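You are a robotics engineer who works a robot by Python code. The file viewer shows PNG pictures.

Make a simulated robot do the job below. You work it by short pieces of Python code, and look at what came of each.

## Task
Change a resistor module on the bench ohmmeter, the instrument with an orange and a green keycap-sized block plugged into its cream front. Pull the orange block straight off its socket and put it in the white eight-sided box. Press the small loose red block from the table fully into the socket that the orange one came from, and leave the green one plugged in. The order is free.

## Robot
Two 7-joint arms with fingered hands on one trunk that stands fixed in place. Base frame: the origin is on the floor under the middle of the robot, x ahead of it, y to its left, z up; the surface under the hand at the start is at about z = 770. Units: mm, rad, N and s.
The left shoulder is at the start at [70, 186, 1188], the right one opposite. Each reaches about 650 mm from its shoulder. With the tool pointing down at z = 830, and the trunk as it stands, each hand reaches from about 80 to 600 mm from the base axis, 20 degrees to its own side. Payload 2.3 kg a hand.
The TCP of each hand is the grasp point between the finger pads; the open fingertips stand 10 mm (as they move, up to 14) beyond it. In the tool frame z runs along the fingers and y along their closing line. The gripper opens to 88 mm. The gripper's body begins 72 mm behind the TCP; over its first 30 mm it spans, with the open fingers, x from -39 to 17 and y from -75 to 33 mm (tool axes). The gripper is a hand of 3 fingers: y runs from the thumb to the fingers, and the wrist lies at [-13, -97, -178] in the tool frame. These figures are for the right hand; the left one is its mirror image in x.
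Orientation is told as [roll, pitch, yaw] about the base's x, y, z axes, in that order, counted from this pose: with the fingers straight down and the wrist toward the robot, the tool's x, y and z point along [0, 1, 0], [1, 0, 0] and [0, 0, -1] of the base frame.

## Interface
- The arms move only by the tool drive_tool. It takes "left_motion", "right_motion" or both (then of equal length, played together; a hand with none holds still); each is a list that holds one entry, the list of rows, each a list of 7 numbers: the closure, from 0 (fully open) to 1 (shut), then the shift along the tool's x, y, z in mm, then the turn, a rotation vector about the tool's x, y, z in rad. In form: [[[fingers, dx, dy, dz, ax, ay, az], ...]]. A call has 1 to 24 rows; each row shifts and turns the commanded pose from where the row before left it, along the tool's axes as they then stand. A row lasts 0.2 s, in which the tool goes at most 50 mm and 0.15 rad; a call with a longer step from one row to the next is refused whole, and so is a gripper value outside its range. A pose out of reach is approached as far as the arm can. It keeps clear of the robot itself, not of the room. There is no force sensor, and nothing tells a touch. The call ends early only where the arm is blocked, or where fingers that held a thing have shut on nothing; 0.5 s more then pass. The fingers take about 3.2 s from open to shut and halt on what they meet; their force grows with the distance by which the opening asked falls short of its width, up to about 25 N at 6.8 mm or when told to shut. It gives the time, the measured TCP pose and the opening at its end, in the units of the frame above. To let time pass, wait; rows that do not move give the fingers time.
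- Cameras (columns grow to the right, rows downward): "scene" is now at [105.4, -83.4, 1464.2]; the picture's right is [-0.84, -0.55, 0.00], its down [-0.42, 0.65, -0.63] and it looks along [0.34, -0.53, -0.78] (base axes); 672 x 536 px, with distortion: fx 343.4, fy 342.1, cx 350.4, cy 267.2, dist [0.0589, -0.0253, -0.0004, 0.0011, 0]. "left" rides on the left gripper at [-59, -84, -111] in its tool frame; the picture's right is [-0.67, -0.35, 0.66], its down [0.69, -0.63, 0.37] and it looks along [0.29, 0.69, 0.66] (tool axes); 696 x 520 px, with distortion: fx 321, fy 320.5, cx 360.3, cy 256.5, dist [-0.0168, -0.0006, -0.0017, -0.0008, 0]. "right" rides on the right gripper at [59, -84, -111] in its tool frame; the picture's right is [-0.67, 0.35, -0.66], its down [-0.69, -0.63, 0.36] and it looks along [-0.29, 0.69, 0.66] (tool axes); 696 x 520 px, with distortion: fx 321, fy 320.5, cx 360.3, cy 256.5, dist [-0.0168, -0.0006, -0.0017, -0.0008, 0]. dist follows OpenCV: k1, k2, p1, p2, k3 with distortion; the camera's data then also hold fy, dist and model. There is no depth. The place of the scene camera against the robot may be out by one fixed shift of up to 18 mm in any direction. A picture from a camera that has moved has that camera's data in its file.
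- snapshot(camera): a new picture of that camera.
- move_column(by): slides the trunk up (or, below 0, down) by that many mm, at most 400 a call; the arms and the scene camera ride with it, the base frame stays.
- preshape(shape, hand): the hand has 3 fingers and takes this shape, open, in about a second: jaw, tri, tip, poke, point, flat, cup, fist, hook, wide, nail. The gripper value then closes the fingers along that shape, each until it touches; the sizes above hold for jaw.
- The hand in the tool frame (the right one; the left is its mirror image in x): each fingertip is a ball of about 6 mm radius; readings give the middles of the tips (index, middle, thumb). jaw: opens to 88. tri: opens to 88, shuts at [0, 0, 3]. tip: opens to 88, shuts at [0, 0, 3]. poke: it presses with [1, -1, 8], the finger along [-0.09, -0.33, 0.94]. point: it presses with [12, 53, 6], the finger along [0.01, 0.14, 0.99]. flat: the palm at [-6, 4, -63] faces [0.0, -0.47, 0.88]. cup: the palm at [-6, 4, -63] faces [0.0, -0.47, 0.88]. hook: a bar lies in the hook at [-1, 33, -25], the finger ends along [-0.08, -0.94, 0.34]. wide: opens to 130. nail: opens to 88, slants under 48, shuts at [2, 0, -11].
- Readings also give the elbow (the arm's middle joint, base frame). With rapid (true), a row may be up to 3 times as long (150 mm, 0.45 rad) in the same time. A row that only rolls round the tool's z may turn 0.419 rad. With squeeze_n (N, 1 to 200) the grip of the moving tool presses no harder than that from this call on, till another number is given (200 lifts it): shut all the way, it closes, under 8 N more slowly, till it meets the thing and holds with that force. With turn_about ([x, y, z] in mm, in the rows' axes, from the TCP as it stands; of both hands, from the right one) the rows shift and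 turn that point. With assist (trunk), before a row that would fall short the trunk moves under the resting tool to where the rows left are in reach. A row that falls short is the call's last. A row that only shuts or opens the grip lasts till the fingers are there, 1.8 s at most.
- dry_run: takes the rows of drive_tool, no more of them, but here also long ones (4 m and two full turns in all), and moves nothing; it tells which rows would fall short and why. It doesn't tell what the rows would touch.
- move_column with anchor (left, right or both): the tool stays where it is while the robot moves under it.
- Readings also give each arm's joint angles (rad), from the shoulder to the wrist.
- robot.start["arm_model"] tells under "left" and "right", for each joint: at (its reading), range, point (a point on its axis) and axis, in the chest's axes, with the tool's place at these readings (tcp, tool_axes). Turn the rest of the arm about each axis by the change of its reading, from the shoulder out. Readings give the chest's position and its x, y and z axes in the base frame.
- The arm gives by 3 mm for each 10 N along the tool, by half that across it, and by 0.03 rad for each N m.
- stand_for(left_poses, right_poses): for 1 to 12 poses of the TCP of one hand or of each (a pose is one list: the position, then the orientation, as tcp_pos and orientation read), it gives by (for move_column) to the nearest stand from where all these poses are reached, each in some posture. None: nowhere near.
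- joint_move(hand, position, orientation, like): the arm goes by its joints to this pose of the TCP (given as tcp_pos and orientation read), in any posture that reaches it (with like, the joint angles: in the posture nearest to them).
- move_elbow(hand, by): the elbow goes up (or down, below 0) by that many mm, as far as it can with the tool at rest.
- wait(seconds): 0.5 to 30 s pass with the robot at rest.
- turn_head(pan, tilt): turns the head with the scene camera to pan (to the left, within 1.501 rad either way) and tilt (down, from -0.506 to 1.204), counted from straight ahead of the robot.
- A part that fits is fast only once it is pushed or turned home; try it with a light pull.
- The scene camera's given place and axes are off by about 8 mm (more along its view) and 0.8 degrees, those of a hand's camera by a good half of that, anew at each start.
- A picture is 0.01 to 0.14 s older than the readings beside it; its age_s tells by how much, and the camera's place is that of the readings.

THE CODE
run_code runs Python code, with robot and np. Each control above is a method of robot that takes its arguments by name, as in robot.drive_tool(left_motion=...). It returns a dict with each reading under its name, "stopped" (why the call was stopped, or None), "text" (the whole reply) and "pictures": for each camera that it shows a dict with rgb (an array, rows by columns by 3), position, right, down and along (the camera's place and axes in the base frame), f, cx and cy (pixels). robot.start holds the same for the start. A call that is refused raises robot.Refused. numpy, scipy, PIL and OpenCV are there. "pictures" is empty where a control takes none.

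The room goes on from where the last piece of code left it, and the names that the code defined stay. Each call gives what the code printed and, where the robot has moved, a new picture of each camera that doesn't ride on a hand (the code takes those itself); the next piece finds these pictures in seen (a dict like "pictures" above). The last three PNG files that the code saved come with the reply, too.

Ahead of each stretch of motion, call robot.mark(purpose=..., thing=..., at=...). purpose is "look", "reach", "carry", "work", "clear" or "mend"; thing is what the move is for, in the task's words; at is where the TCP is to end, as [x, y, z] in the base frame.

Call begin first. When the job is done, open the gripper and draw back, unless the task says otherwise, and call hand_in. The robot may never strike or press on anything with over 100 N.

Request:
begin()

```text
The code runs in /workdir/runs/start0.
t: 0.0
left_tcp_pos: [348.8, -35.9, 1282.1]
left_orientation: [0.0, 0.001, -0.001]
left_width: 87.4
left_shape: jaw
left_fingertips: [[-4.6, 49.6, 1.5], [8.9, 50.1, 2.5], [0.0, -50.4, 0.8]]
left_joint angles: [2.649, 0.026, 1.44, 1.243, 2.016, 1.602, -1.944]
left_elbow: [179.0, 169.3, 1390.8]
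right_tcp_pos: [160.1, -456.3, 1178.2]
right_orientation: [-0.003, -0.001, 0.0]
right_width: 87.7
right_shape: jaw
right_fingertips: [[4.4, 49.3, 2.4], [-9.4, 50.0, 3.8], [0.7, -50.2, 1.0]]
right_joint angles: [2.704, 0.305, -1.92, 1.691, -2.053, 1.684, 1.031]
right_elbow: [152.0, -274.8, 1382.7]
trunk travel left (down, up): [-746.0, 94.0]
chest position: [2.1, -2.6, 1188.4]
chest axes: [[1.0, 0.0, -0.0026], [0.0, 1.0, 0.003], [0.0026, -0.003, 1.0]]
head pan, tilt: [-0.993, 0.885]
at 0 s; pictures: scene
```

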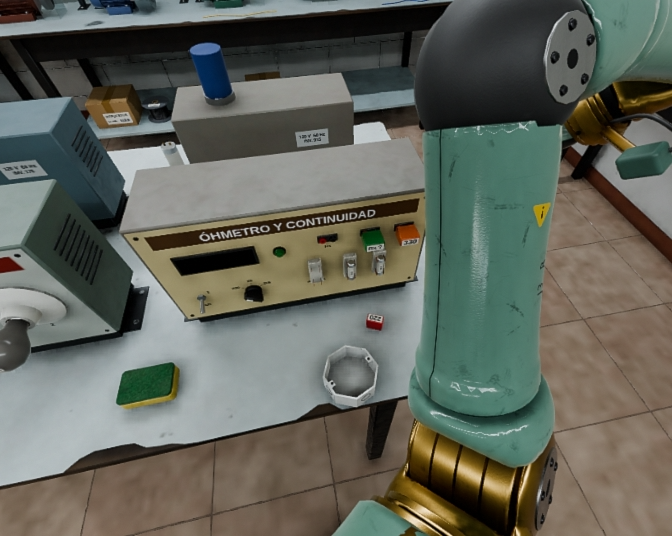

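```python
import cv2, json
from PIL import Image
s=robot.start
print(s.keys())
for k,v in s.items():
    if k not in('pictures',): print(k,v)
for c,p in s['pictures'].items():
    print(c,{k:(v if k!='rgb' else v.shape) for k,v in p.items()})
P={}
for c in ['scene','left','right']:
    r=robot.snapshot(camera=c)
    p=r['pictures'][c];P[c]=p
    print(c,{k:(v if k!='rgb' else v.shape) for k,v in p.items()})
    Image.fromarray(p['rgb']).resize((p['rgb'].shape[1]*2,p['rgb'].shape[0]*2),Image.LANCZOS).save(f'{c}0.png')
```

```text
dict_keys(['stopped', 'text', 't', 'left_tcp_pos', 'left_orientation', 'left_width', 'left_shape', 'left_fingertips', 'left_joint angles', 'left_elbow', 'right_tcp_pos', 'right_orientation', 'right_width', 'right_shape', 'right_fingertips', 'right_joint angles', 'right_elbow', 'trunk travel left (down, up)', 'chest position', 'chest axes', 'head pan, tilt', 'pictures', 'arm_model'])
stopped None
text t: 0.0
left_tcp_pos: [348.8, -35.9, 1282.1]
left_orientation: [0.0, 0.001, -0.001]
left_width: 87.4
left_shape: jaw
left_fingertips: [[-4.6, 49.6, 1.5], [8.9, 50.1, 2.5], [0.0, -50.4, 0.8]]
left_joint angles: [2.649, 0.026, 1.44, 1.243, 2.016, 1.602, -1.944]
left_elbow: [179.0, 169.3, 1390.8]
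right_tcp_pos: [160.1, -456.3, 1178.2]
right_orientation: [-0.003, -0.001, 0.0]
right_width: 87.7
right_shape: jaw
right_fingertips: [[4.4, 49.3, 2.4], [-9.4, 50.0, 3.8], [0.7, -50.2, 1.0]]
right_joint angles: [2.704, 0.305, -1.92, 1.691, -2.053, 1.684, 1.031]
right_elbow: [152.0, -274.8, 1382.7]
trunk travel left (down, up): [-746.0, 94.0]
chest position: [2.1, -2.6, 1188.4]
chest axes: [[1.0, 0.0, -0.0026], [0.0, 1.0, 0.003], [0.0026, -0.003, 1.0]]
head pan, tilt: [-0.993, 0.885]
t 0.0
left_tcp_pos [348.8, -35.9, 1282.1]
left_orientation [0.0, 0.001, -0.001]
left_width 87.4
left_shape jaw
left_fingertips [[-4.6, 49.6, 1.5], [8.9, 50.1, 2.5], [0.0, -50.4, 0.8]]
left_joint angles [2.649, 0.026, 1.44, 1.243, 2.016, 1.602, -1.944]
left_elbow [179.0, 169.3, 1390.8]
right_tcp_pos [160.1, -456.3, 1178.2]
right_orientation [-0.003, -0.001, 0.0]
right_width 87.7
right_shape jaw
right_fingertips [[4.4, 49.3, 2.4], [-9.4, 50.0, 3.8], [0.7, -50.2, 1.0]]
right_joint angles [2.704, 0.305, -1.92, 1.691, -2.053, 1.684, 1.031]
right_elbow [152.0, -274.8, 1382.7]
trunk travel left (down, up) [-746.0, 94.0]
chest position [2.1, -2.6, 1188.4]
chest axes [[1.0, 0.0, -0.0026], [0.0, 1.0, 0.003], [0.0026, -0.003, 1.0]]
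head pan, tilt [-0.993, 0.885]
arm_model {'left': {'at': [2.64976, 0.02635, 1.4399, 1.24337, 2.01673, 1.60151, -1.94395], 'range': [[-1.15192, 2.96706], [-0.40143, 2.56563], [-2.56563, 2.56563], [0.03491, 2.51327], [-2.86234, 2.86234], [-2.00713, 2.00713], [-3.00197, 3.00197]], 'point': [[66.9, 135.7, -0.5], [66.9, 189.5, -0.7], [99.2, 191.4, 59.9], [177.3, 173.3, 200.4], [205.0, 118.5, 236.8], [244.1, -15.0, 272.8], [277.3, -15.2, 229.0]], 'axis': [[0.0, -1.0, 0.003], [-0.8827, 0.0014, 0.47], [-0.4698, -0.029, -0.8823], [0.8735, 0.1291, -0.4694], [-0.2719, 0.9292, -0.2504], [0.741, 0.3681, 0.5615], [-0.6053, 0.0043, 0.796]], 'slides': [False, False, False, False, False, False, False], 'tcp': [341.7, -28.7, 95.4], 'tool_axes': [[-0.0005, 1.0, -0.0057], [1.0, 0.0005, 0.0044], [0.0044, -0.0057, -1.0]]}, 'right': {'at': [2.70369, 0.30456, -1.91934, 1.69175, -2.05286, 1.68337, 1.03114], 'range': [[-1.15192, 2.96706], [-0.40143, 2.56563], [-2.56563, 2.56563], [0.03491, 2.51327], [-2.86234, 2.86234], [-2.00713, 2.00713], [-3.00197, 3.00197]], 'point': [[66.9, -128.7, 0.3], [66.9, -182.4, 0.4], [94.5, -202.8, 59.9], [149.1, -271.1, 196.0], [125.1, -338.2, 201.2], [57.0, -460.9, 170.6], [90.3, -461.2, 126.9]], 'axis': [[0.0, -1.0, 0.003], [0.9067, -0.0013, -0.4217], [0.4023, -0.2974, 0.8659], [0.809, -0.3272, -0.4882], [-0.4739, -0.8545, -0.2125], [0.6831, -0.5091, 0.5236], [0.6054, -0.0063, -0.7959]], 'slides': [False, False, False, False, False, False, False], 'tcp': [154.7, -449.6, -6.8], 'tool_axes': [[-0.0006, 1.0, -0.0083], [1.0, 0.0006, 0.0045], [0.0045, -0.0083, -1.0]]}}
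scene {'position': array([ 105.4,  -83.4, 1464.2]), 'right': array([-8.377e-01, -5.462e-01,  6.000e-04]), 'down': array([-0.4243,  0.6501, -0.6303]), 'along': array([ 0.3439, -0.5282, -0.7764]), 'f': 343.4, 'cx': 350.4, 'cy': 267.2, 'fy': 342.1, 'dist': array([ 0.0589, -0.0253, -0.0004,  0.0011,  0.    ]), 'model': 'radial', 'age_s': 0.045, 'rgb': (536, 672, 3)}
right {'position': array([  77.2, -395.6, 1288.6]), 'right': array([ 0.3494, -0.6684,  0.6567]), 'down': array([-0.6299, -0.6864, -0.3635]), 'along': array([ 0.6936, -0.2867, -0.6607]), 'f': 321.0, 'cx': 360.3, 'cy': 256.5, 'fy': 320.5, 'dist': array([-0.0168, -0.0006, -0.0017, -0.0008,  0.    ]), 'model': 'radial', 'age_s': 0.031, 'rgb': (520, 696, 3)}
left {'position': array([ 263.4,  -96. , 1392.2]), 'right': array([-0.3494, -0.6693, -0.6558]), 'down': array([-0.6304,  0.6857, -0.3639]), 'along': array([ 0.6932,  0.2862, -0.6615]), 'f': 321.0, 'cx': 360.3, 'cy': 256.5, 'fy': 320.5, 'dist': array([-0.0168, -0.0006, -0.0017, -0.0008,  0.    ]), 'model': 'radial', 'age_s': 0.045, 'rgb': (520, 696, 3)}
scene {'position': array([ 105.4,  -83.4, 1464.2]), 'right': array([-8.377e-01, -5.462e-01,  6.000e-04]), 'down': array([-0.4243,  0.6501, -0.6303]), 'along': array([ 0.3439, -0.5282, -0.7764]), 'f': 343.4, 'cx': 350.4, 'cy': 267.2, 'fy': 342.1, 'dist': array([ 0.0589, -0.0253, -0.0004,  0.0011,  0.    ]), 'model': 'radial', 'age_s': 0.045, 'rgb': (536, 672, 3)}
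left {'position': array([ 263.4,  -96. , 1392.2]), 'right': array([-0.3494, -0.6693, -0.6558]), 'down': array([-0.6304,  0.6857, -0.3639]), 'along': array([ 0.6932,  0.2862, -0.6615]), 'f': 321.0, 'cx': 360.3, 'cy': 256.5, 'fy': 320.5, 'dist': array([-0.0168, -0.0006, -0.0017, -0.0008,  0.    ]), 'model': 'radial', 'age_s': 0.045, 'rgb': (520, 696, 3)}
right {'position': array([  77.2, -395.6, 1288.6]), 'right': array([ 0.3494, -0.6684,  0.6567]), 'down': array([-0.6299, -0.6864, -0.3635]), 'along': array([ 0.6936, -0.2867, -0.6607]), 'f': 321.0, 'cx': 360.3, 'cy': 256.5, 'fy': 320.5, 'dist': array([-0.0168, -0.0006, -0.0017, -0.0008,  0.    ]), 'model': 'radial', 'age_s': 0.031, 'rgb': (520, 696, 3)}
at 0 s; pictures: scene0.png, left0.png, right0.png
```

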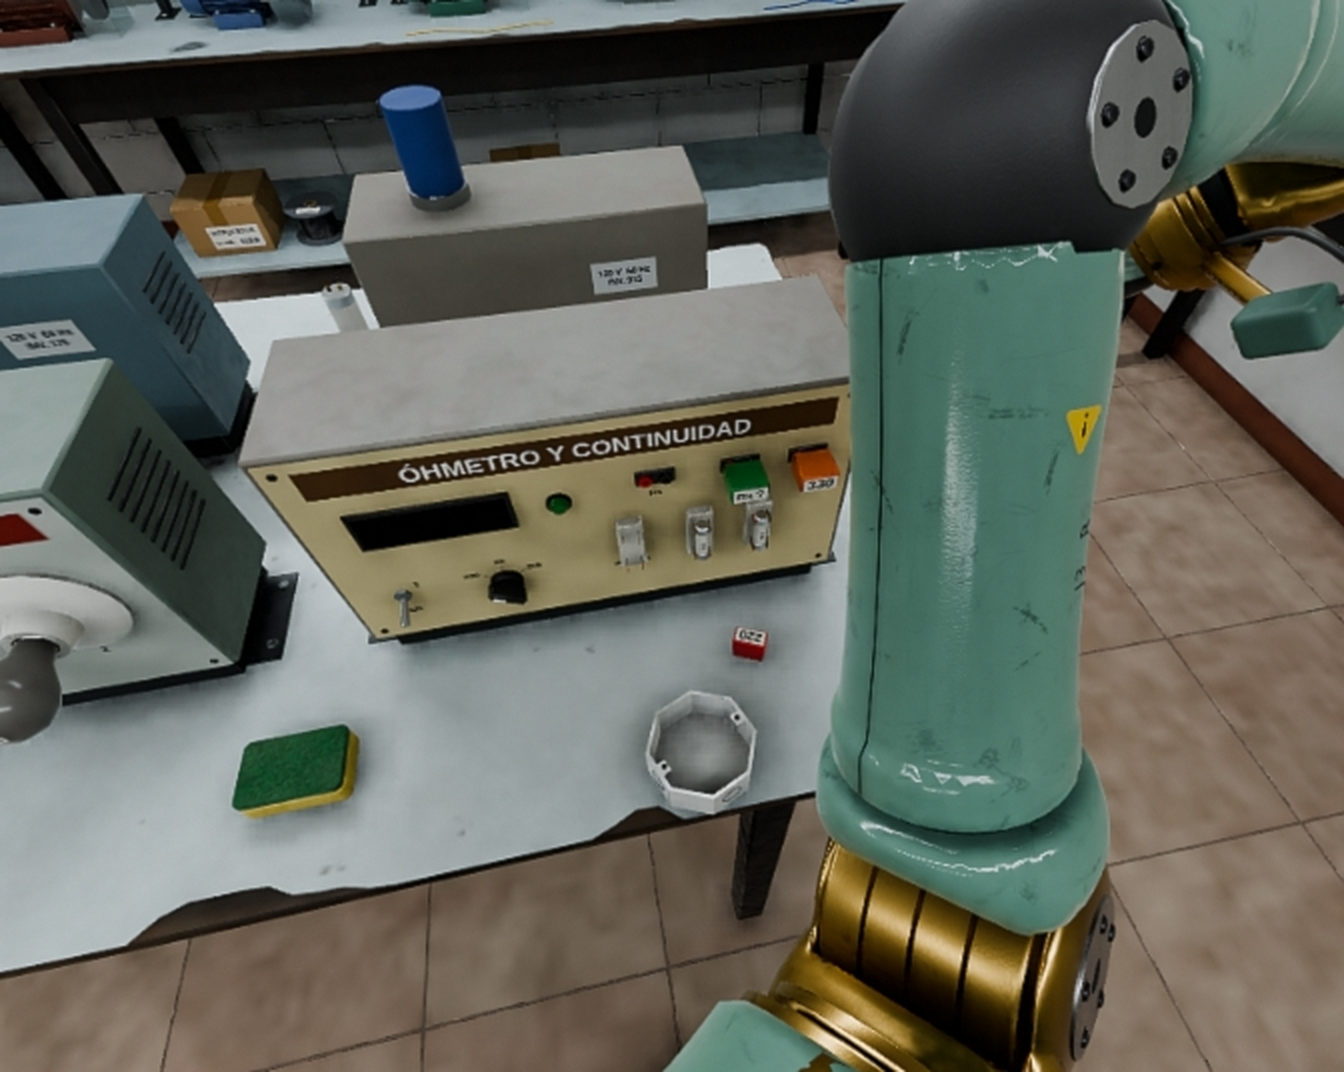

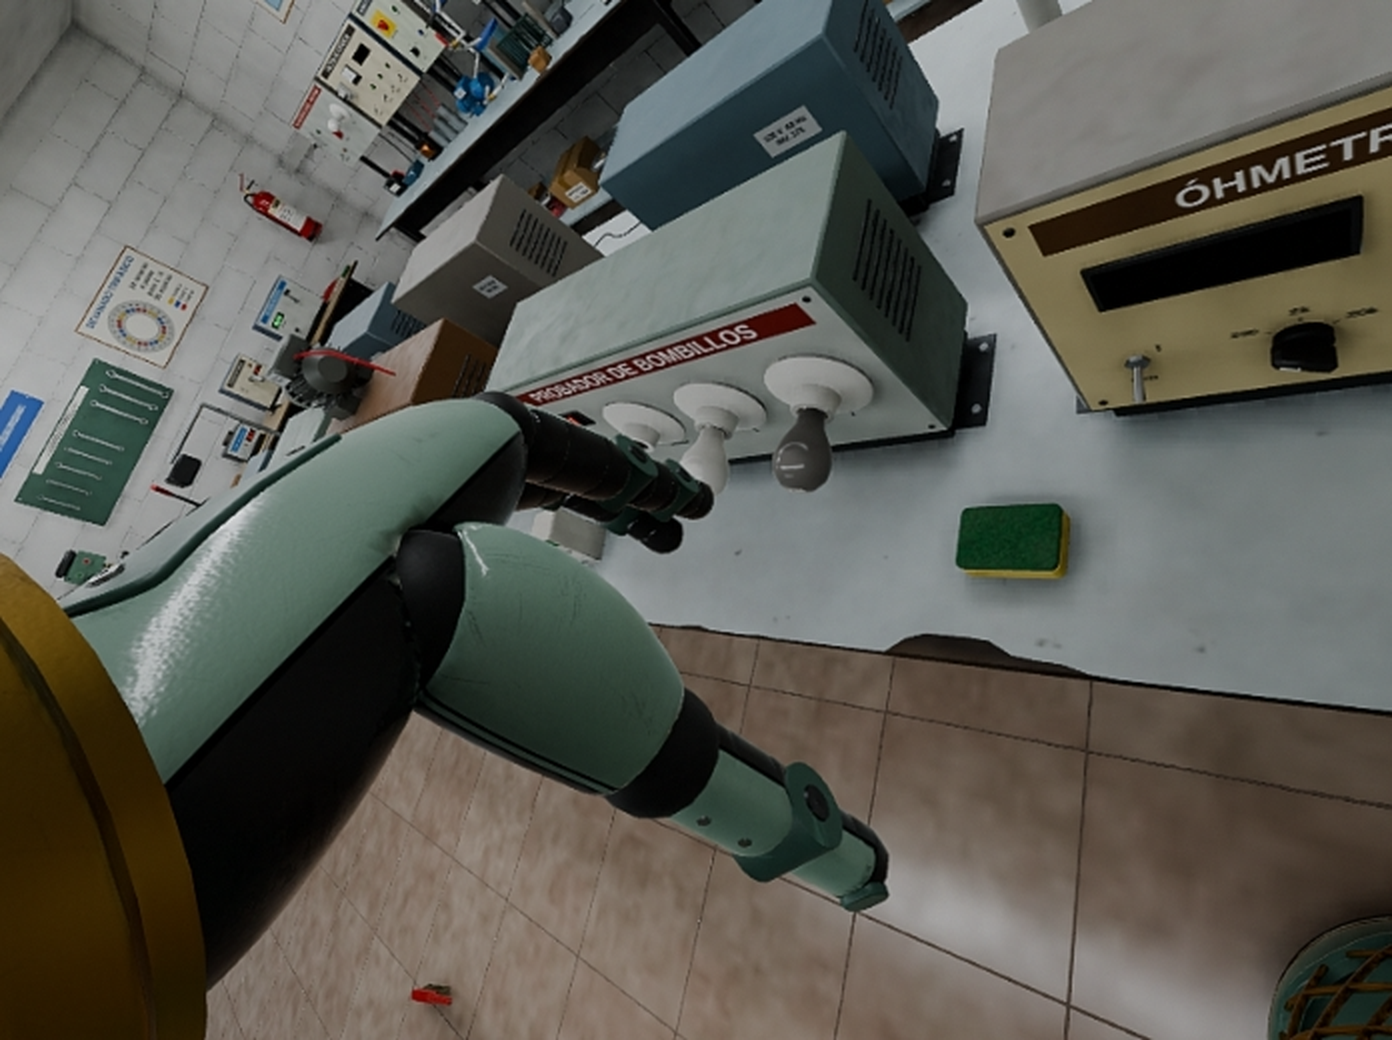

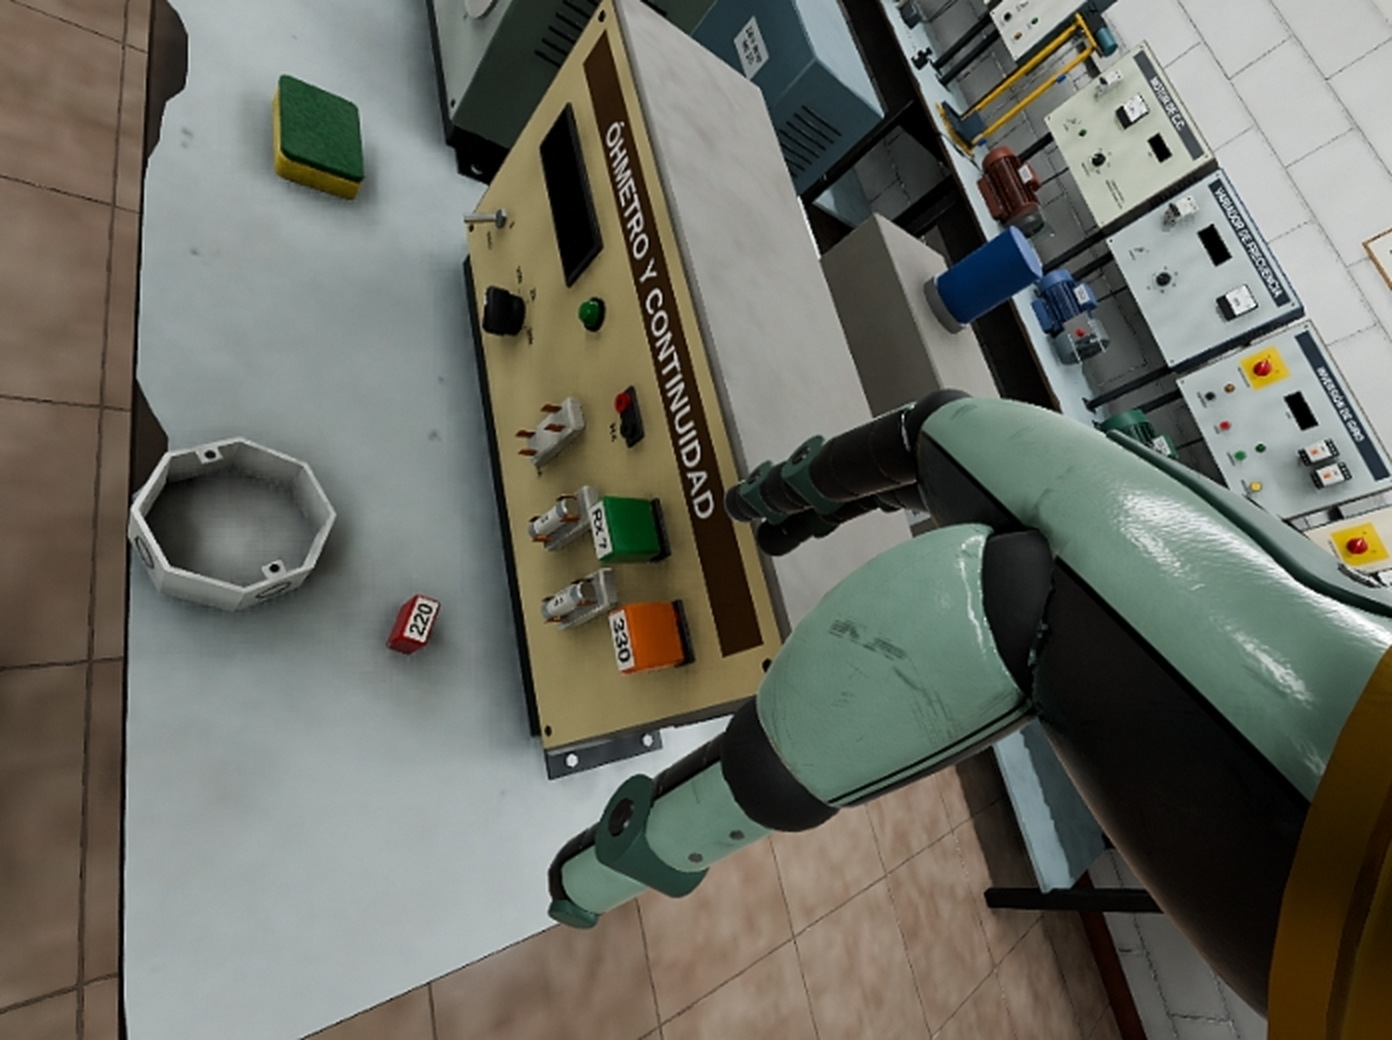

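```python
from scipy.spatial.transform import Rotation as Rot
from scipy.optimize import least_squares
def K(p): return np.array([[p['f'],0,p['cx']],[0,p.get('fy',p['f']),p['cy']],[0,0,1.]])
def CR(p):
    M=np.array([p['right'],p['down'],p['along']],float)
    u,_,vt=np.linalg.svd(M);return u@vt
def ray(p,uv):
    xy=cv2.undistortPoints(np.array([[uv]],float),K(p),np.array(p['dist'],float))[0,0]
    d=CR(p).T@np.array([xy[0],xy[1],1.]);return np.array(p['position'],float),d/np.linalg.norm(d)
def proj(p,X):
    X=np.atleast_2d(np.array(X,float));c=(CR(p)@(X-np.array(p['position'])).T).T
    uv,_=cv2.projectPoints(c,np.zeros(3),np.zeros(3),K(p),np.array(p['dist'],float))
    return uv[:,0]
def tri(*obs):
    A=np.zeros((3,3));b=np.zeros(3);rs=[]
    for p,uv in obs:
        o,d=ray(p,uv);M=np.eye(3)-np.outer(d,d);A+=M;b+=M@o;rs.append((o,d))
    X=np.linalg.solve(A,b)
    return X,[round(float(np.linalg.norm(np.cross(X-o,d))),1) for o,d in rs]
def onz(p,uv,z):
    o,d=ray(p,uv);return o+d*(z-o[2])/d[2]
def crop(p,x0,y0,x1,y1,k,name,grid=10,pts=None,gain=1.0):
    im=p['rgb'][y0:y1,x0:x1]
    im=np.clip(im.astype(float)*gain,0,255).astype(np.uint8)
    im=cv2.resize(im,None,fx=k,fy=k,interpolation=cv2.INTER_CUBIC).copy()
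    if grid:
        for x in range((x0//grid+1)*grid,x1,grid):
            X=int((x-x0+.5)*k);cv2.line(im,(X,0),(X,8),(255,255,0),1);cv2.putText(im,str(x),(X-12,20),0,0.4,(255,255,0),1)
        for y in range((y0//grid+1)*grid,y1,grid):
            Y=int((y-y0+.5)*k);cv2.line(im,(0,Y),(8,Y),(255,255,0),1);cv2.putText(im,str(y),(10,Y+4),0,0.4,(255,255,0),1)
    if pts is not None:
        for u,v in pts: cv2.circle(im,(int(round((u-x0+.5)*k)),int(round((v-y0+.5)*k))),2,(0,255,255),-1)
    Image.fromarray(im).save(name)
np.set_printoptions(precision=3,suppress=True)
crop(P['scene'],340,205,440,345,8,'a.png',gain=1.3)
crop(P['right'],260,220,400,390,7,'b.png',gain=1.3)
crop(P['right'],175,280,240,345,14,'c.png',gain=1.3)
```

```text
at 0 s; pictures: a.png, b.png, c.png
```

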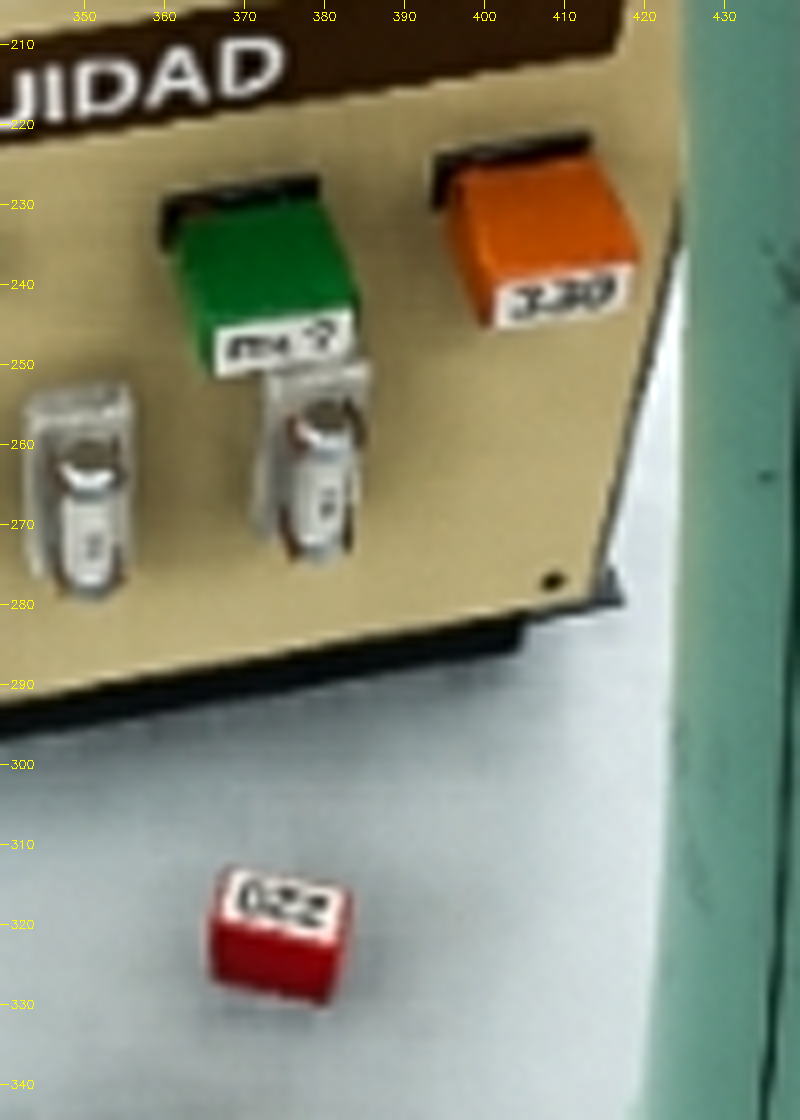

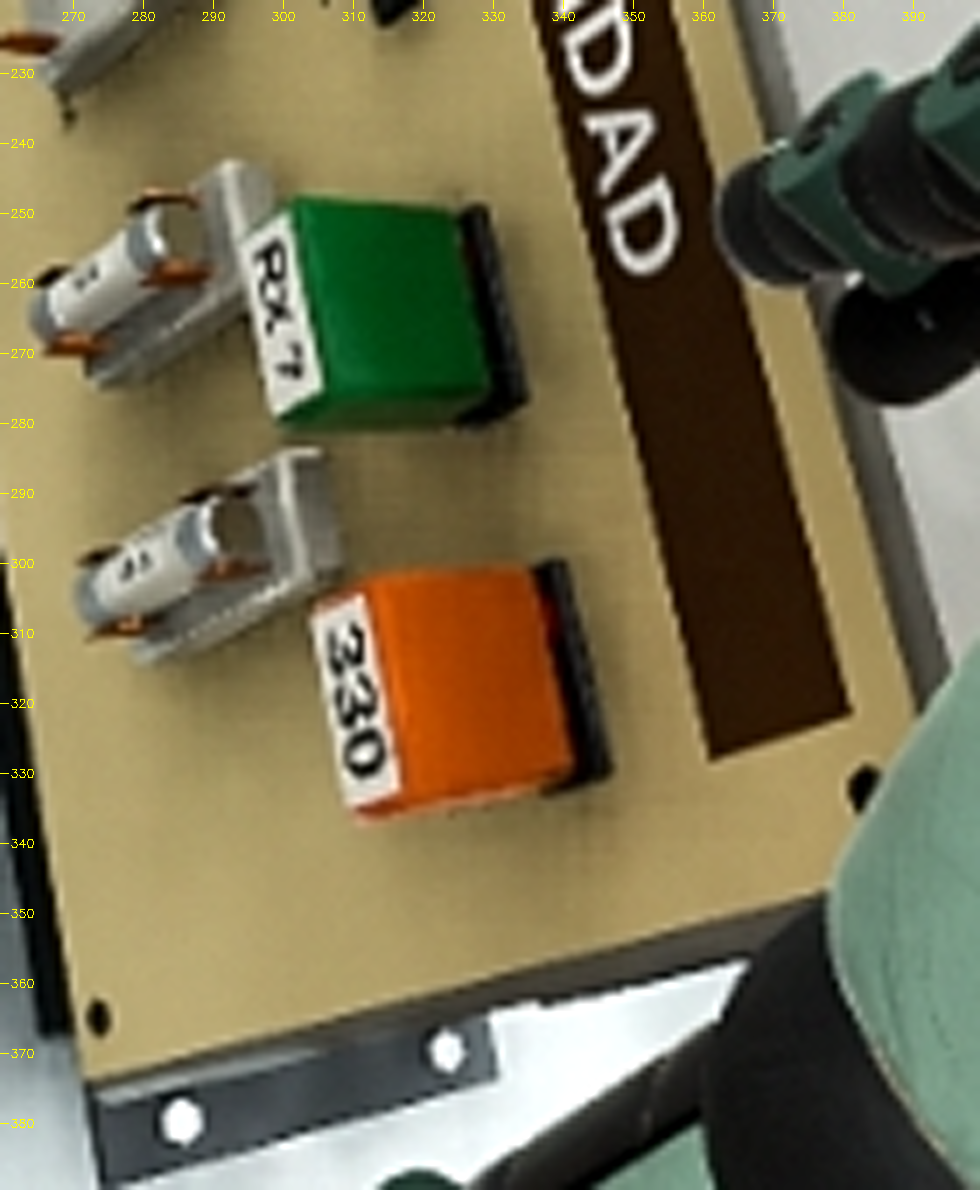

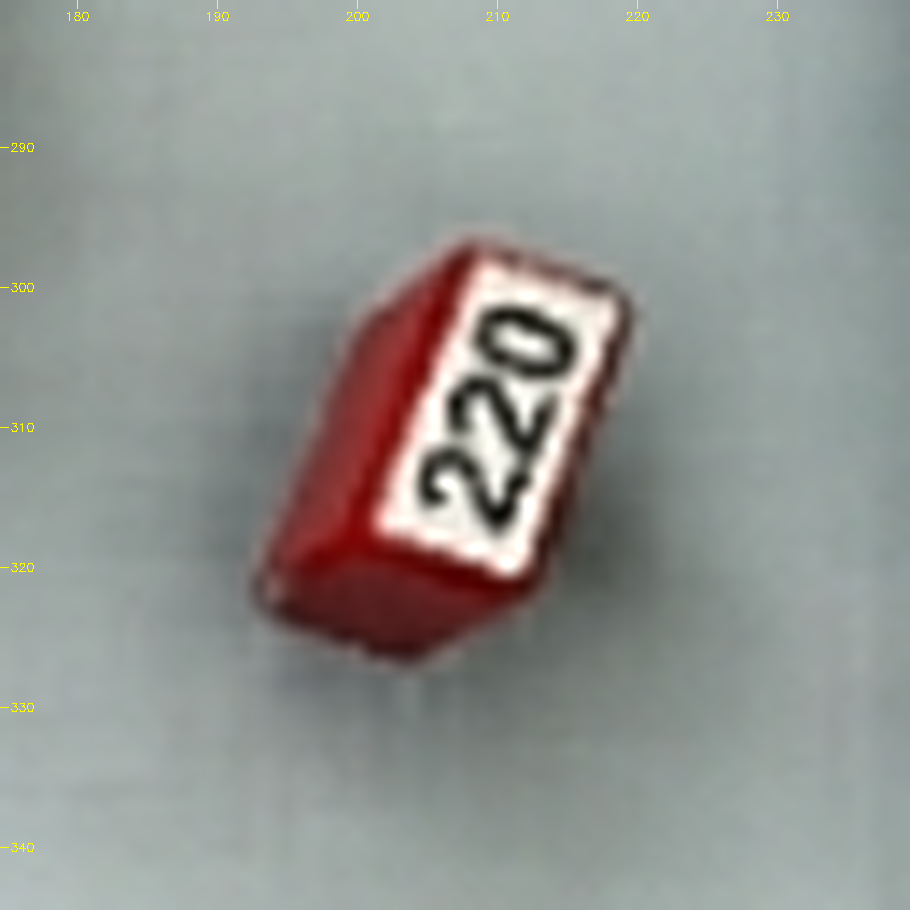

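```python
S,L,Rr=P['scene'],P['left'],P['right']
crop(S,110,190,290,330,6,'a.png',gain=1.3)
crop(Rr,220,0,350,240,5,'b.png',gain=1.3)
crop(L,470,80,696,300,5,'c.png',gain=1.6)
pts={'screwBR':[(S,(408.5,277.2)),(Rr,(273.6,364.8))],
'or_lab':[(S,(410,241.3)),(Rr,(310.5,320))],
'gr_lab':[(S,(375,247.3)),(Rr,(299.5,264.5))],
'red_lab':[(S,(374.8,317.6)),(Rr,(210,309.3))],
'lamp':[(S,(279.5,251.8)),(Rr,(295,157))],
}
for k,o in pts.items(): print(k,*tri(*o))
```

```text
screwBR [ 253.438 -550.744  847.131] [0.5, 0.5]
or_lab [ 249.298 -502.371 1009.587] [0.2, 0.2]
gr_lab [ 296.895 -459.357 1004.078] [0.5, 0.5]
red_lab [ 271.514 -435.039  816.391] [0.6, 0.6]
lamp [ 448.17  -368.282  982.095] [2.1, 2.1]
at 0 s; pictures: a.png, b.png, c.png
```

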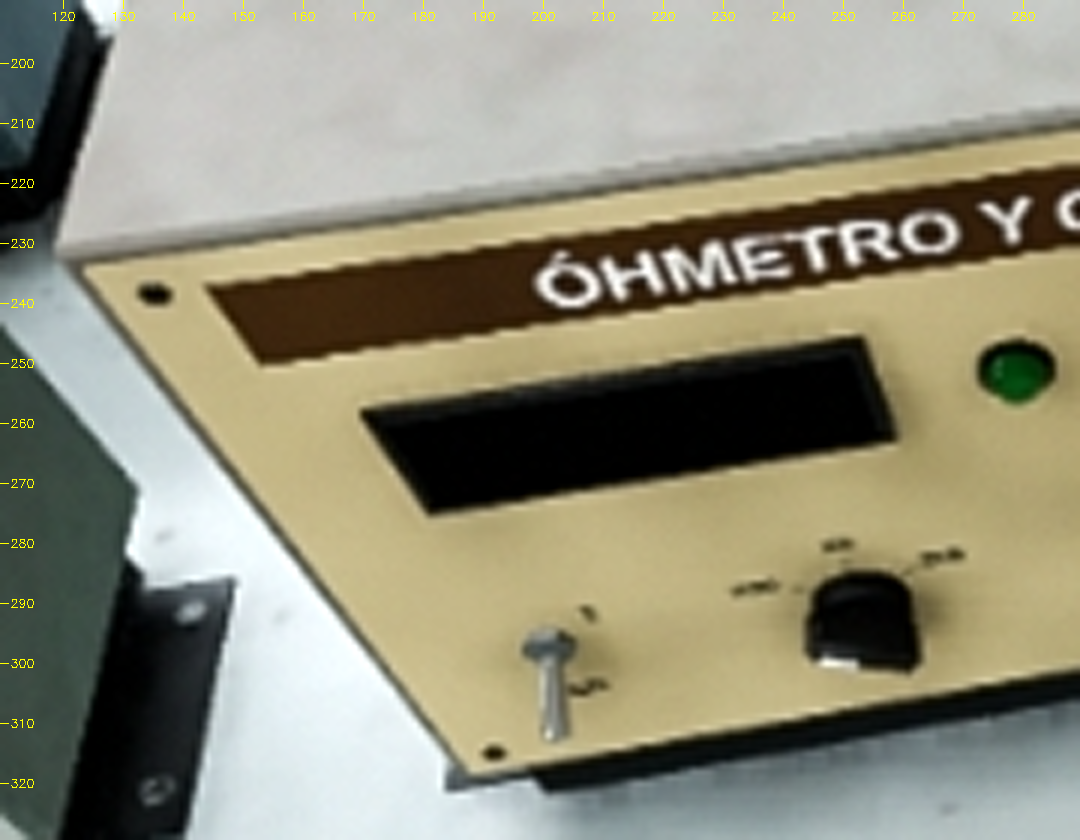

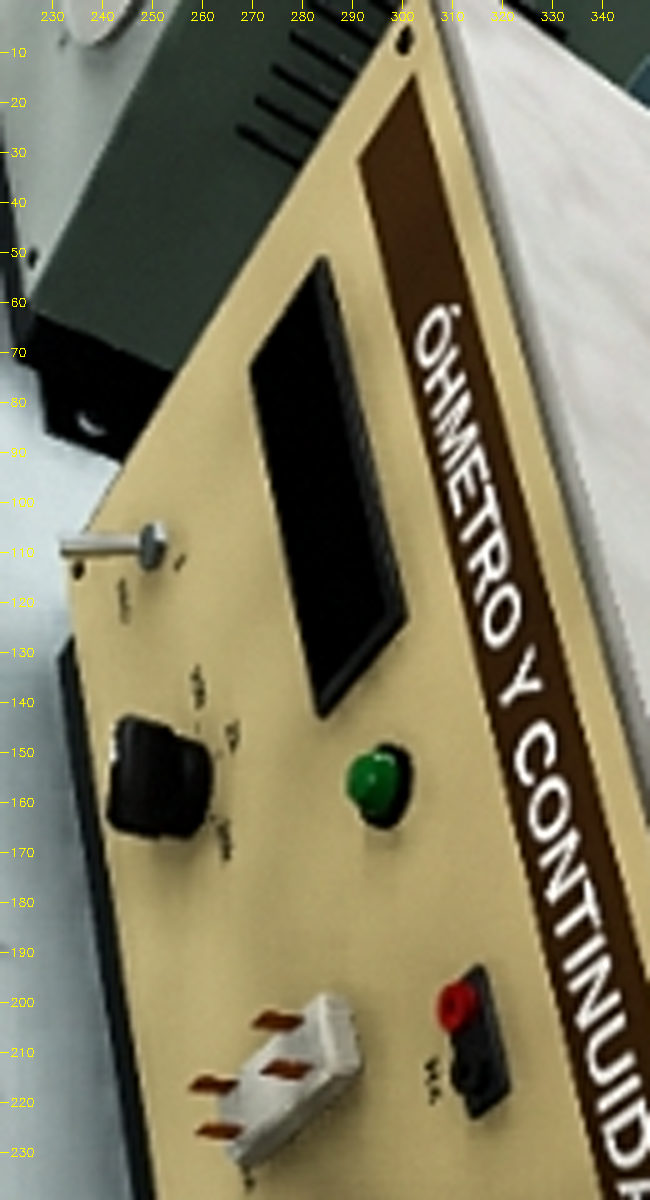

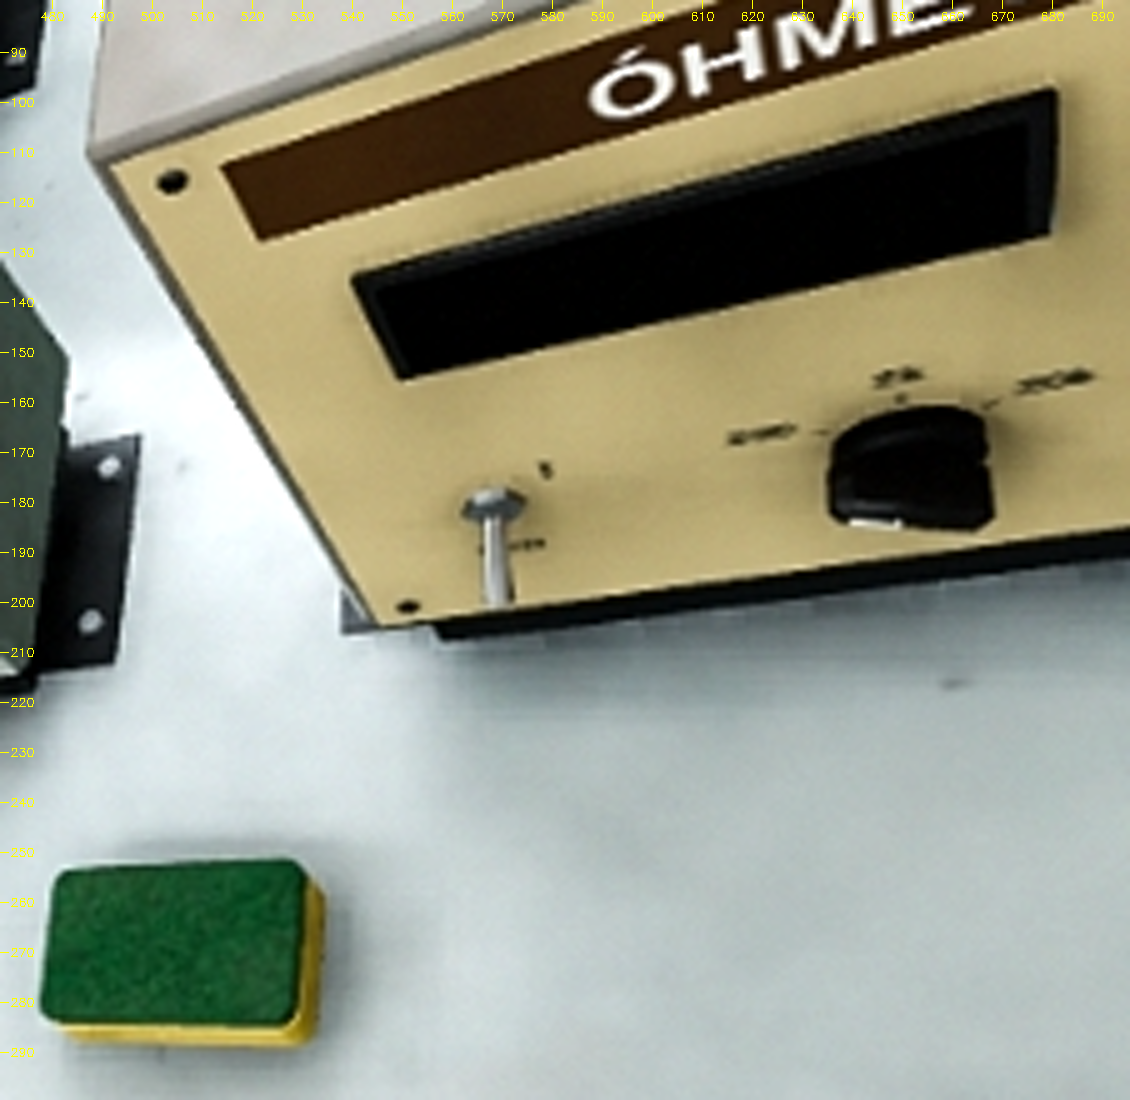

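```python
def cp(x0,y0,k): return lambda X,Y:(x0+X/k-.5,y0+Y/k-.5)
sa=cp(110,190,6);rb=cp(220,0,5);lc=cp(470,80,5);s1=cp(340,205,8);r1=cp(260,220,7);r2=cp(175,280,14)
pts={'screwBR':[(S,s1(552,581)),(Rr,r1(98,1017))],
'screwTL':[(S,sa(155,293)),(Rr,rb(404,41)),(L,lc(172,181))],
'screwBL':[(S,sa(494,752)),(Rr,rb(78,570)),(L,lc(408,606))],
'bandTL':[(S,sa(204,285)),(Rr,rb(414,71)),(L,lc(219,165))],
'bandBL':[(S,sa(260,366)),(Rr,rb(357,160)),(L,lc(260,242))],
'bandBR':[(S,s1(617,53)),(Rr,r1(710,762))],
'dispBL':[(S,sa(428,517)),(Rr,rb(249,368)),(L,lc(400,381))],
'dispBR':[(S,sa(899,440)),(Rr,rb(320,720)),(L,lc(1052,233))],
'or_TL':[(S,s1(496,281)),(Rr,r1(363,594))],
'or_TR':[(S,s1(634,262)),(Rr,r1(400,793))],
'or_BR':[(S,s1(630,308)),(Rr,r1(348,809))],
'or_BL':[(S,s1(496,327)),(Rr,r1(314,615))],
'gr_TL':[(S,s1(215,327)),(Rr,r1(289,212))],
'gr_TR':[(S,s1(353,307)),(Rr,r1(324,388))],
'gr_BR':[(S,s1(353,357)),(Rr,r1(276,419))],
'gr_BL':[(S,s1(217,377)),(Rr,r1(242,245))],
'red1':[(S,s1(232,870)),(Rr,r2(478,257))],
'red2':[(S,s1(347,890)),(Rr,r2(524,578))],
'red3':[(S,s1(334,942)),(Rr,r2(374,527))],
}
pts['red1']=[(S,s1(232,870)),(Rr,r2(620,297))]
pts['red4']=[(S,s1(219,918)),(Rr,r2(478,257))]
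X={}
for k,o in pts.items():
    X[k],e=tri(*o);print(k,X[k],e)
crop(S,310,330,400,420,10,'a.png',gain=1.3)
crop(Rr,50,200,190,320,7,'b.png',gain=1.3)
```

```text
screwBR [ 253.308 -550.504  847.59 ] [0.3, 0.3]
screwTL [ 600.797 -222.918 1059.742] [4.0, 4.9, 5.4]
screwBL [ 598.194 -224.696  826.071] [1.9, 5.7, 6.1]
bandTL [ 593.168 -231.772 1059.507] [3.9, 4.6, 5.0]
bandBL [ 592.576 -231.849 1027.941] [3.7, 4.6, 5.3]
bandBR [ 261.612 -543.05  1043.737] [1.6, 1.6]
dispBL [ 577.455 -242.562  958.823] [3.0, 4.3, 5.3]
dispBR [ 480.374 -341.872  958.667] [0.7, 3.8, 3.9]
or_TL [ 261.882 -492.792 1014.316] [0.9, 0.9]
or_TR [ 237.99  -512.116 1017.823] [0.4, 0.4]
or_BR [ 236.585 -510.738 1005.824] [0.4, 0.4]
or_BL [ 259.982 -491.418 1002.641] [0.0, 0.0]
gr_TL [ 309.186 -449.492 1010.114] [1.1, 1.1]
gr_TR [ 285.714 -469.836 1012.856] [0.6, 0.6]
gr_BR [ 284.726 -469.674  998.204] [0.4, 0.4]
gr_BL [ 308.069 -448.979  995.703] [0.1, 0.1]
red1 [ 288.202 -435.823  818.777] [0.9, 0.9]
red2 [ 258.907 -447.282  819.196] [1.0, 1.0]
red3 [ 254.758 -433.172  815.994] [1.2, 1.2]
red4 [ 284.063 -422.873  814.865] [0.5, 0.5]
at 0 s; pictures: a.png, b.png
```

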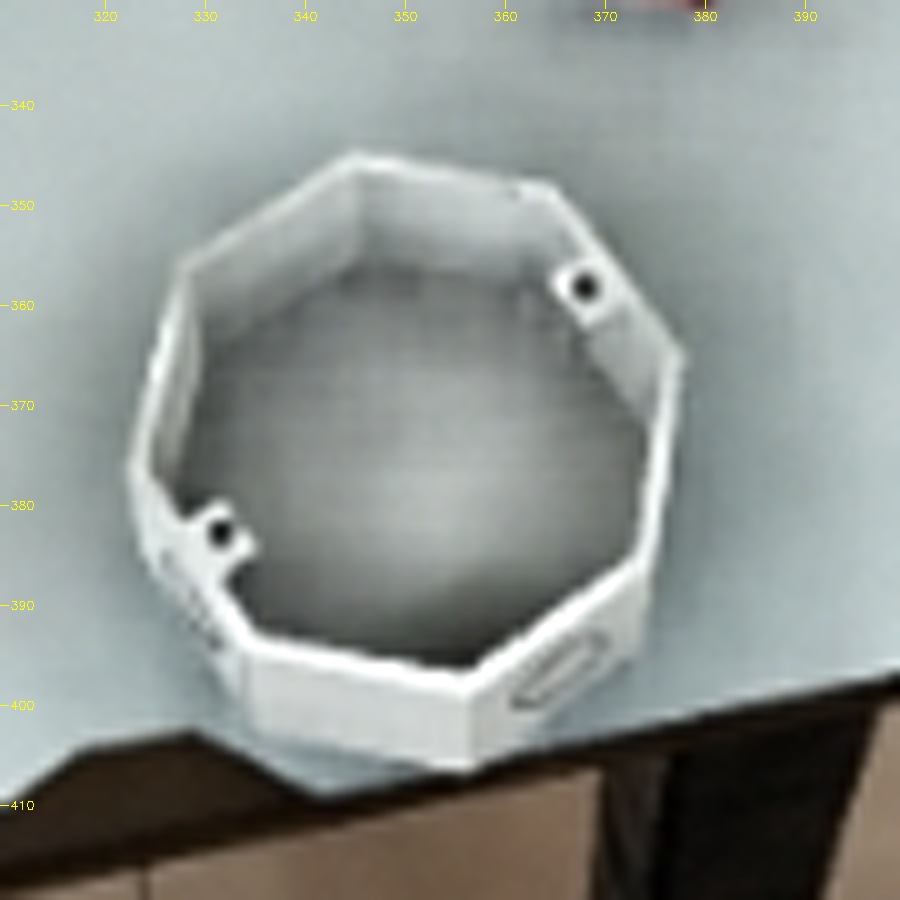

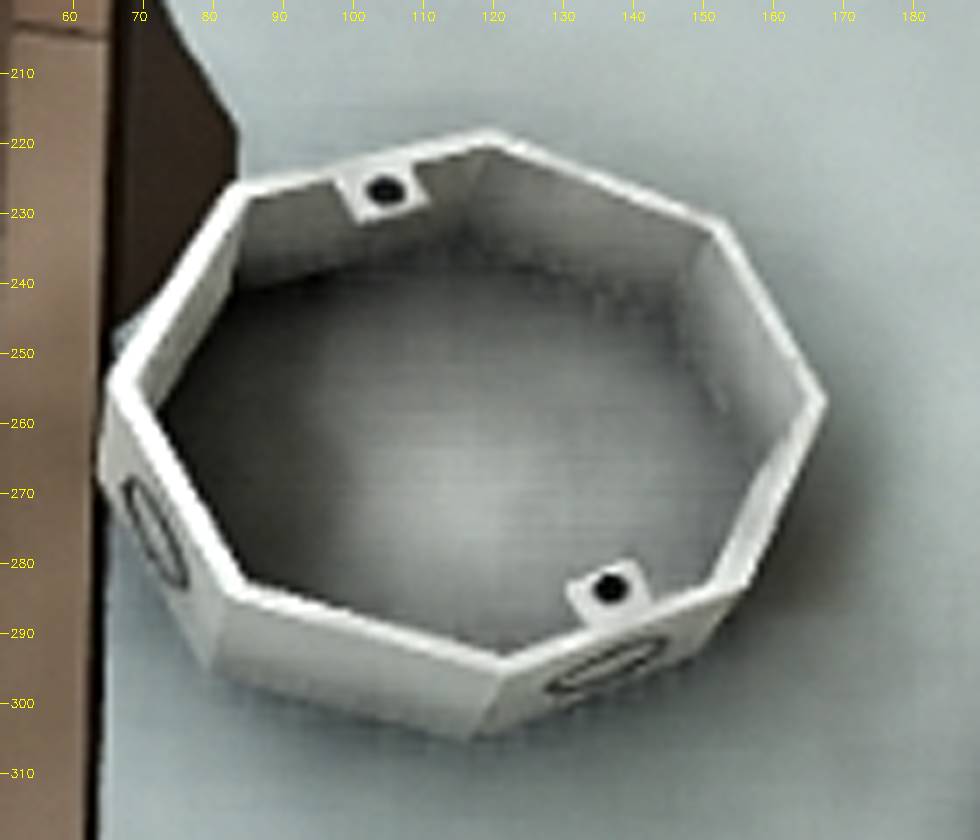

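```python
sb=cp(310,330,10);rbx=cp(50,200,7)
pts['ear1']=[(S,sb(220,531)),(Rr,rbx(384,191))]
pts['ear2']=[(S,sb(585,287)),(Rr,rbx(610,588))]
pts['spot']=[(S,sa(950,808)),(Rr,(434/2-.25,436/2-.25)),(L,lc(954,684))]
names=list(pts)
def adj(p,x):
    q=dict(p);M=CR(p)@Rot.from_rotvec(x[3:]).as_matrix().T
    q['right'],q['down'],q['along']=M;q['position']=np.array(p['position'])+x[:3];return q
ids={id(S):0,id(L):1,id(Rr):2}
def res(x):
    C=[adj(p,x[6*i:6*i+6]) for i,p in enumerate([S,L,Rr])]
    Y=dict(zip(names,x[18:].reshape(-1,3)));r=[]
    for k in names:
        for p,uv in pts[k]: r+=list((proj(C[ids[id(p)]],Y[k])[0]-uv)/0.4)
    r+=list(x[0:3]/8)+list(x[3:6]/.009)+list(x[6:9]/3)+list(x[9:12]/.005)+list(x[12:15]/3)+list(x[15:18]/.005)
    for a,b in [('screwBR','screwBL'),('bandBL','bandBR'),('dispBL','dispBR'),('ear1','ear2'),('or_TL','gr_TL')]: r.append((Y[a][2]-Y[b][2])/.3)
    r.append((Y['spot'][2]-770)/4)
    return np.array(r)
x0=np.r_[np.zeros(18),np.concatenate([tri(*pts[k])[0] for k in names])]
so=least_squares(res,x0,x_scale='jac');print(so.cost,so.x[:18].reshape(3,6))
Y=dict(zip(names,so.x[18:].reshape(-1,3)))
for k in names: print(k,Y[k])
d=Y['screwBL']-Y['screwBR'];print(np.degrees(np.arctan2(d[1],d[0])))
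d=Y['bandBL']-Y['bandBR'];print(np.degrees(np.arctan2(d[1],d[0])))
R0=np.array([[0,1,0],[1,0,0],[0,0,-1.]]).T
def o2R(o): return Rot.from_euler('xyz',o).as_matrix()@R0
def R2o(R): return Rot.from_matrix(R@R0.T).as_euler('xyz')
AM=robot.start['arm_model']['right']
chest=np.array(s['chest position']);chA=np.array(s['chest axes']).T
def fk(q,full=False):
    Rm=np.eye(3);t=np.zeros(3);js=[]
    for i in range(7):
        a=np.array(AM['axis'][i]);a=a/np.linalg.norm(a);p=np.array(AM['point'][i])
        js.append(chest+chA@(Rm@p+t))
        Ri=Rot.from_rotvec(a*(q[i]-AM['at'][i])).as_matrix()
        t=t+Rm@(p-Ri@p);Rm=Rm@Ri
    pos=chest+chA@(Rm@np.array(AM['tcp'])+t);R=chA@Rm@np.array(AM['tool_axes']).T
    return (pos,R,np.array(js)) if full else (pos,R)
print(fk(AM['at'],True))
```

```text
314.433757653326 [[ 23.697 -25.011 -12.184   0.003   0.02    0.001]
 [ -6.493 -11.181   0.743   0.      0.014  -0.003]
 [  3.16   14.698  10.475  -0.015  -0.018   0.006]]
screwBR [ 255.151 -533.129  885.951]
screwTL [ 551.168 -224.578 1096.226]
screwBL [ 551.025 -227.8    885.911]
bandTL [ 544.807 -232.401 1095.801]
bandBL [ 545.203 -232.818 1066.885]
bandBR [ 263.453 -525.425 1066.753]
dispBL [ 533.618 -243.038 1003.422]
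dispBR [ 448.228 -331.641 1003.219]
or_TL [ 262.275 -476.828 1040.921]
or_TR [ 241.493 -496.915 1041.42 ]
or_BR [ 239.987 -495.404 1031.147]
or_BL [ 260.579 -475.679 1030.505]
gr_TL [ 303.635 -434.261 1040.941]
gr_TR [ 283.214 -454.112 1041.891]
gr_BR [ 282.222 -454.089 1029.062]
gr_BL [ 302.366 -433.892 1028.536]
red1 [ 283.14  -423.43   869.177]
red2 [ 256.83  -434.393  868.367]
red3 [ 252.803 -421.385  865.981]
red4 [ 279.026 -411.519  865.793]
ear1 [ 261.665 -269.95   873.054]
ear2 [ 233.881 -340.821  873.084]
spot [ 472.913 -330.472  753.104]
45.900975484310614
46.08292367540584
(array([ 156.782, -452.18 , 1179.849]), array([[-0.001,  1.   ,  0.002],
       [ 1.   ,  0.001, -0.005],
       [-0.005,  0.002, -1.   ]]), array([[  69.001, -131.301, 1188.14 ],
       [  69.001, -185.001, 1188.079],
       [  96.756, -205.58 , 1247.446],
       [ 151.71 , -274.288, 1383.199],
       [ 127.723, -341.404, 1388.26 ],
       [  59.544, -464.012, 1357.469],
       [  92.73 , -464.181, 1313.682]]))
at 0 s; pictures: none, as the robot has not moved
```

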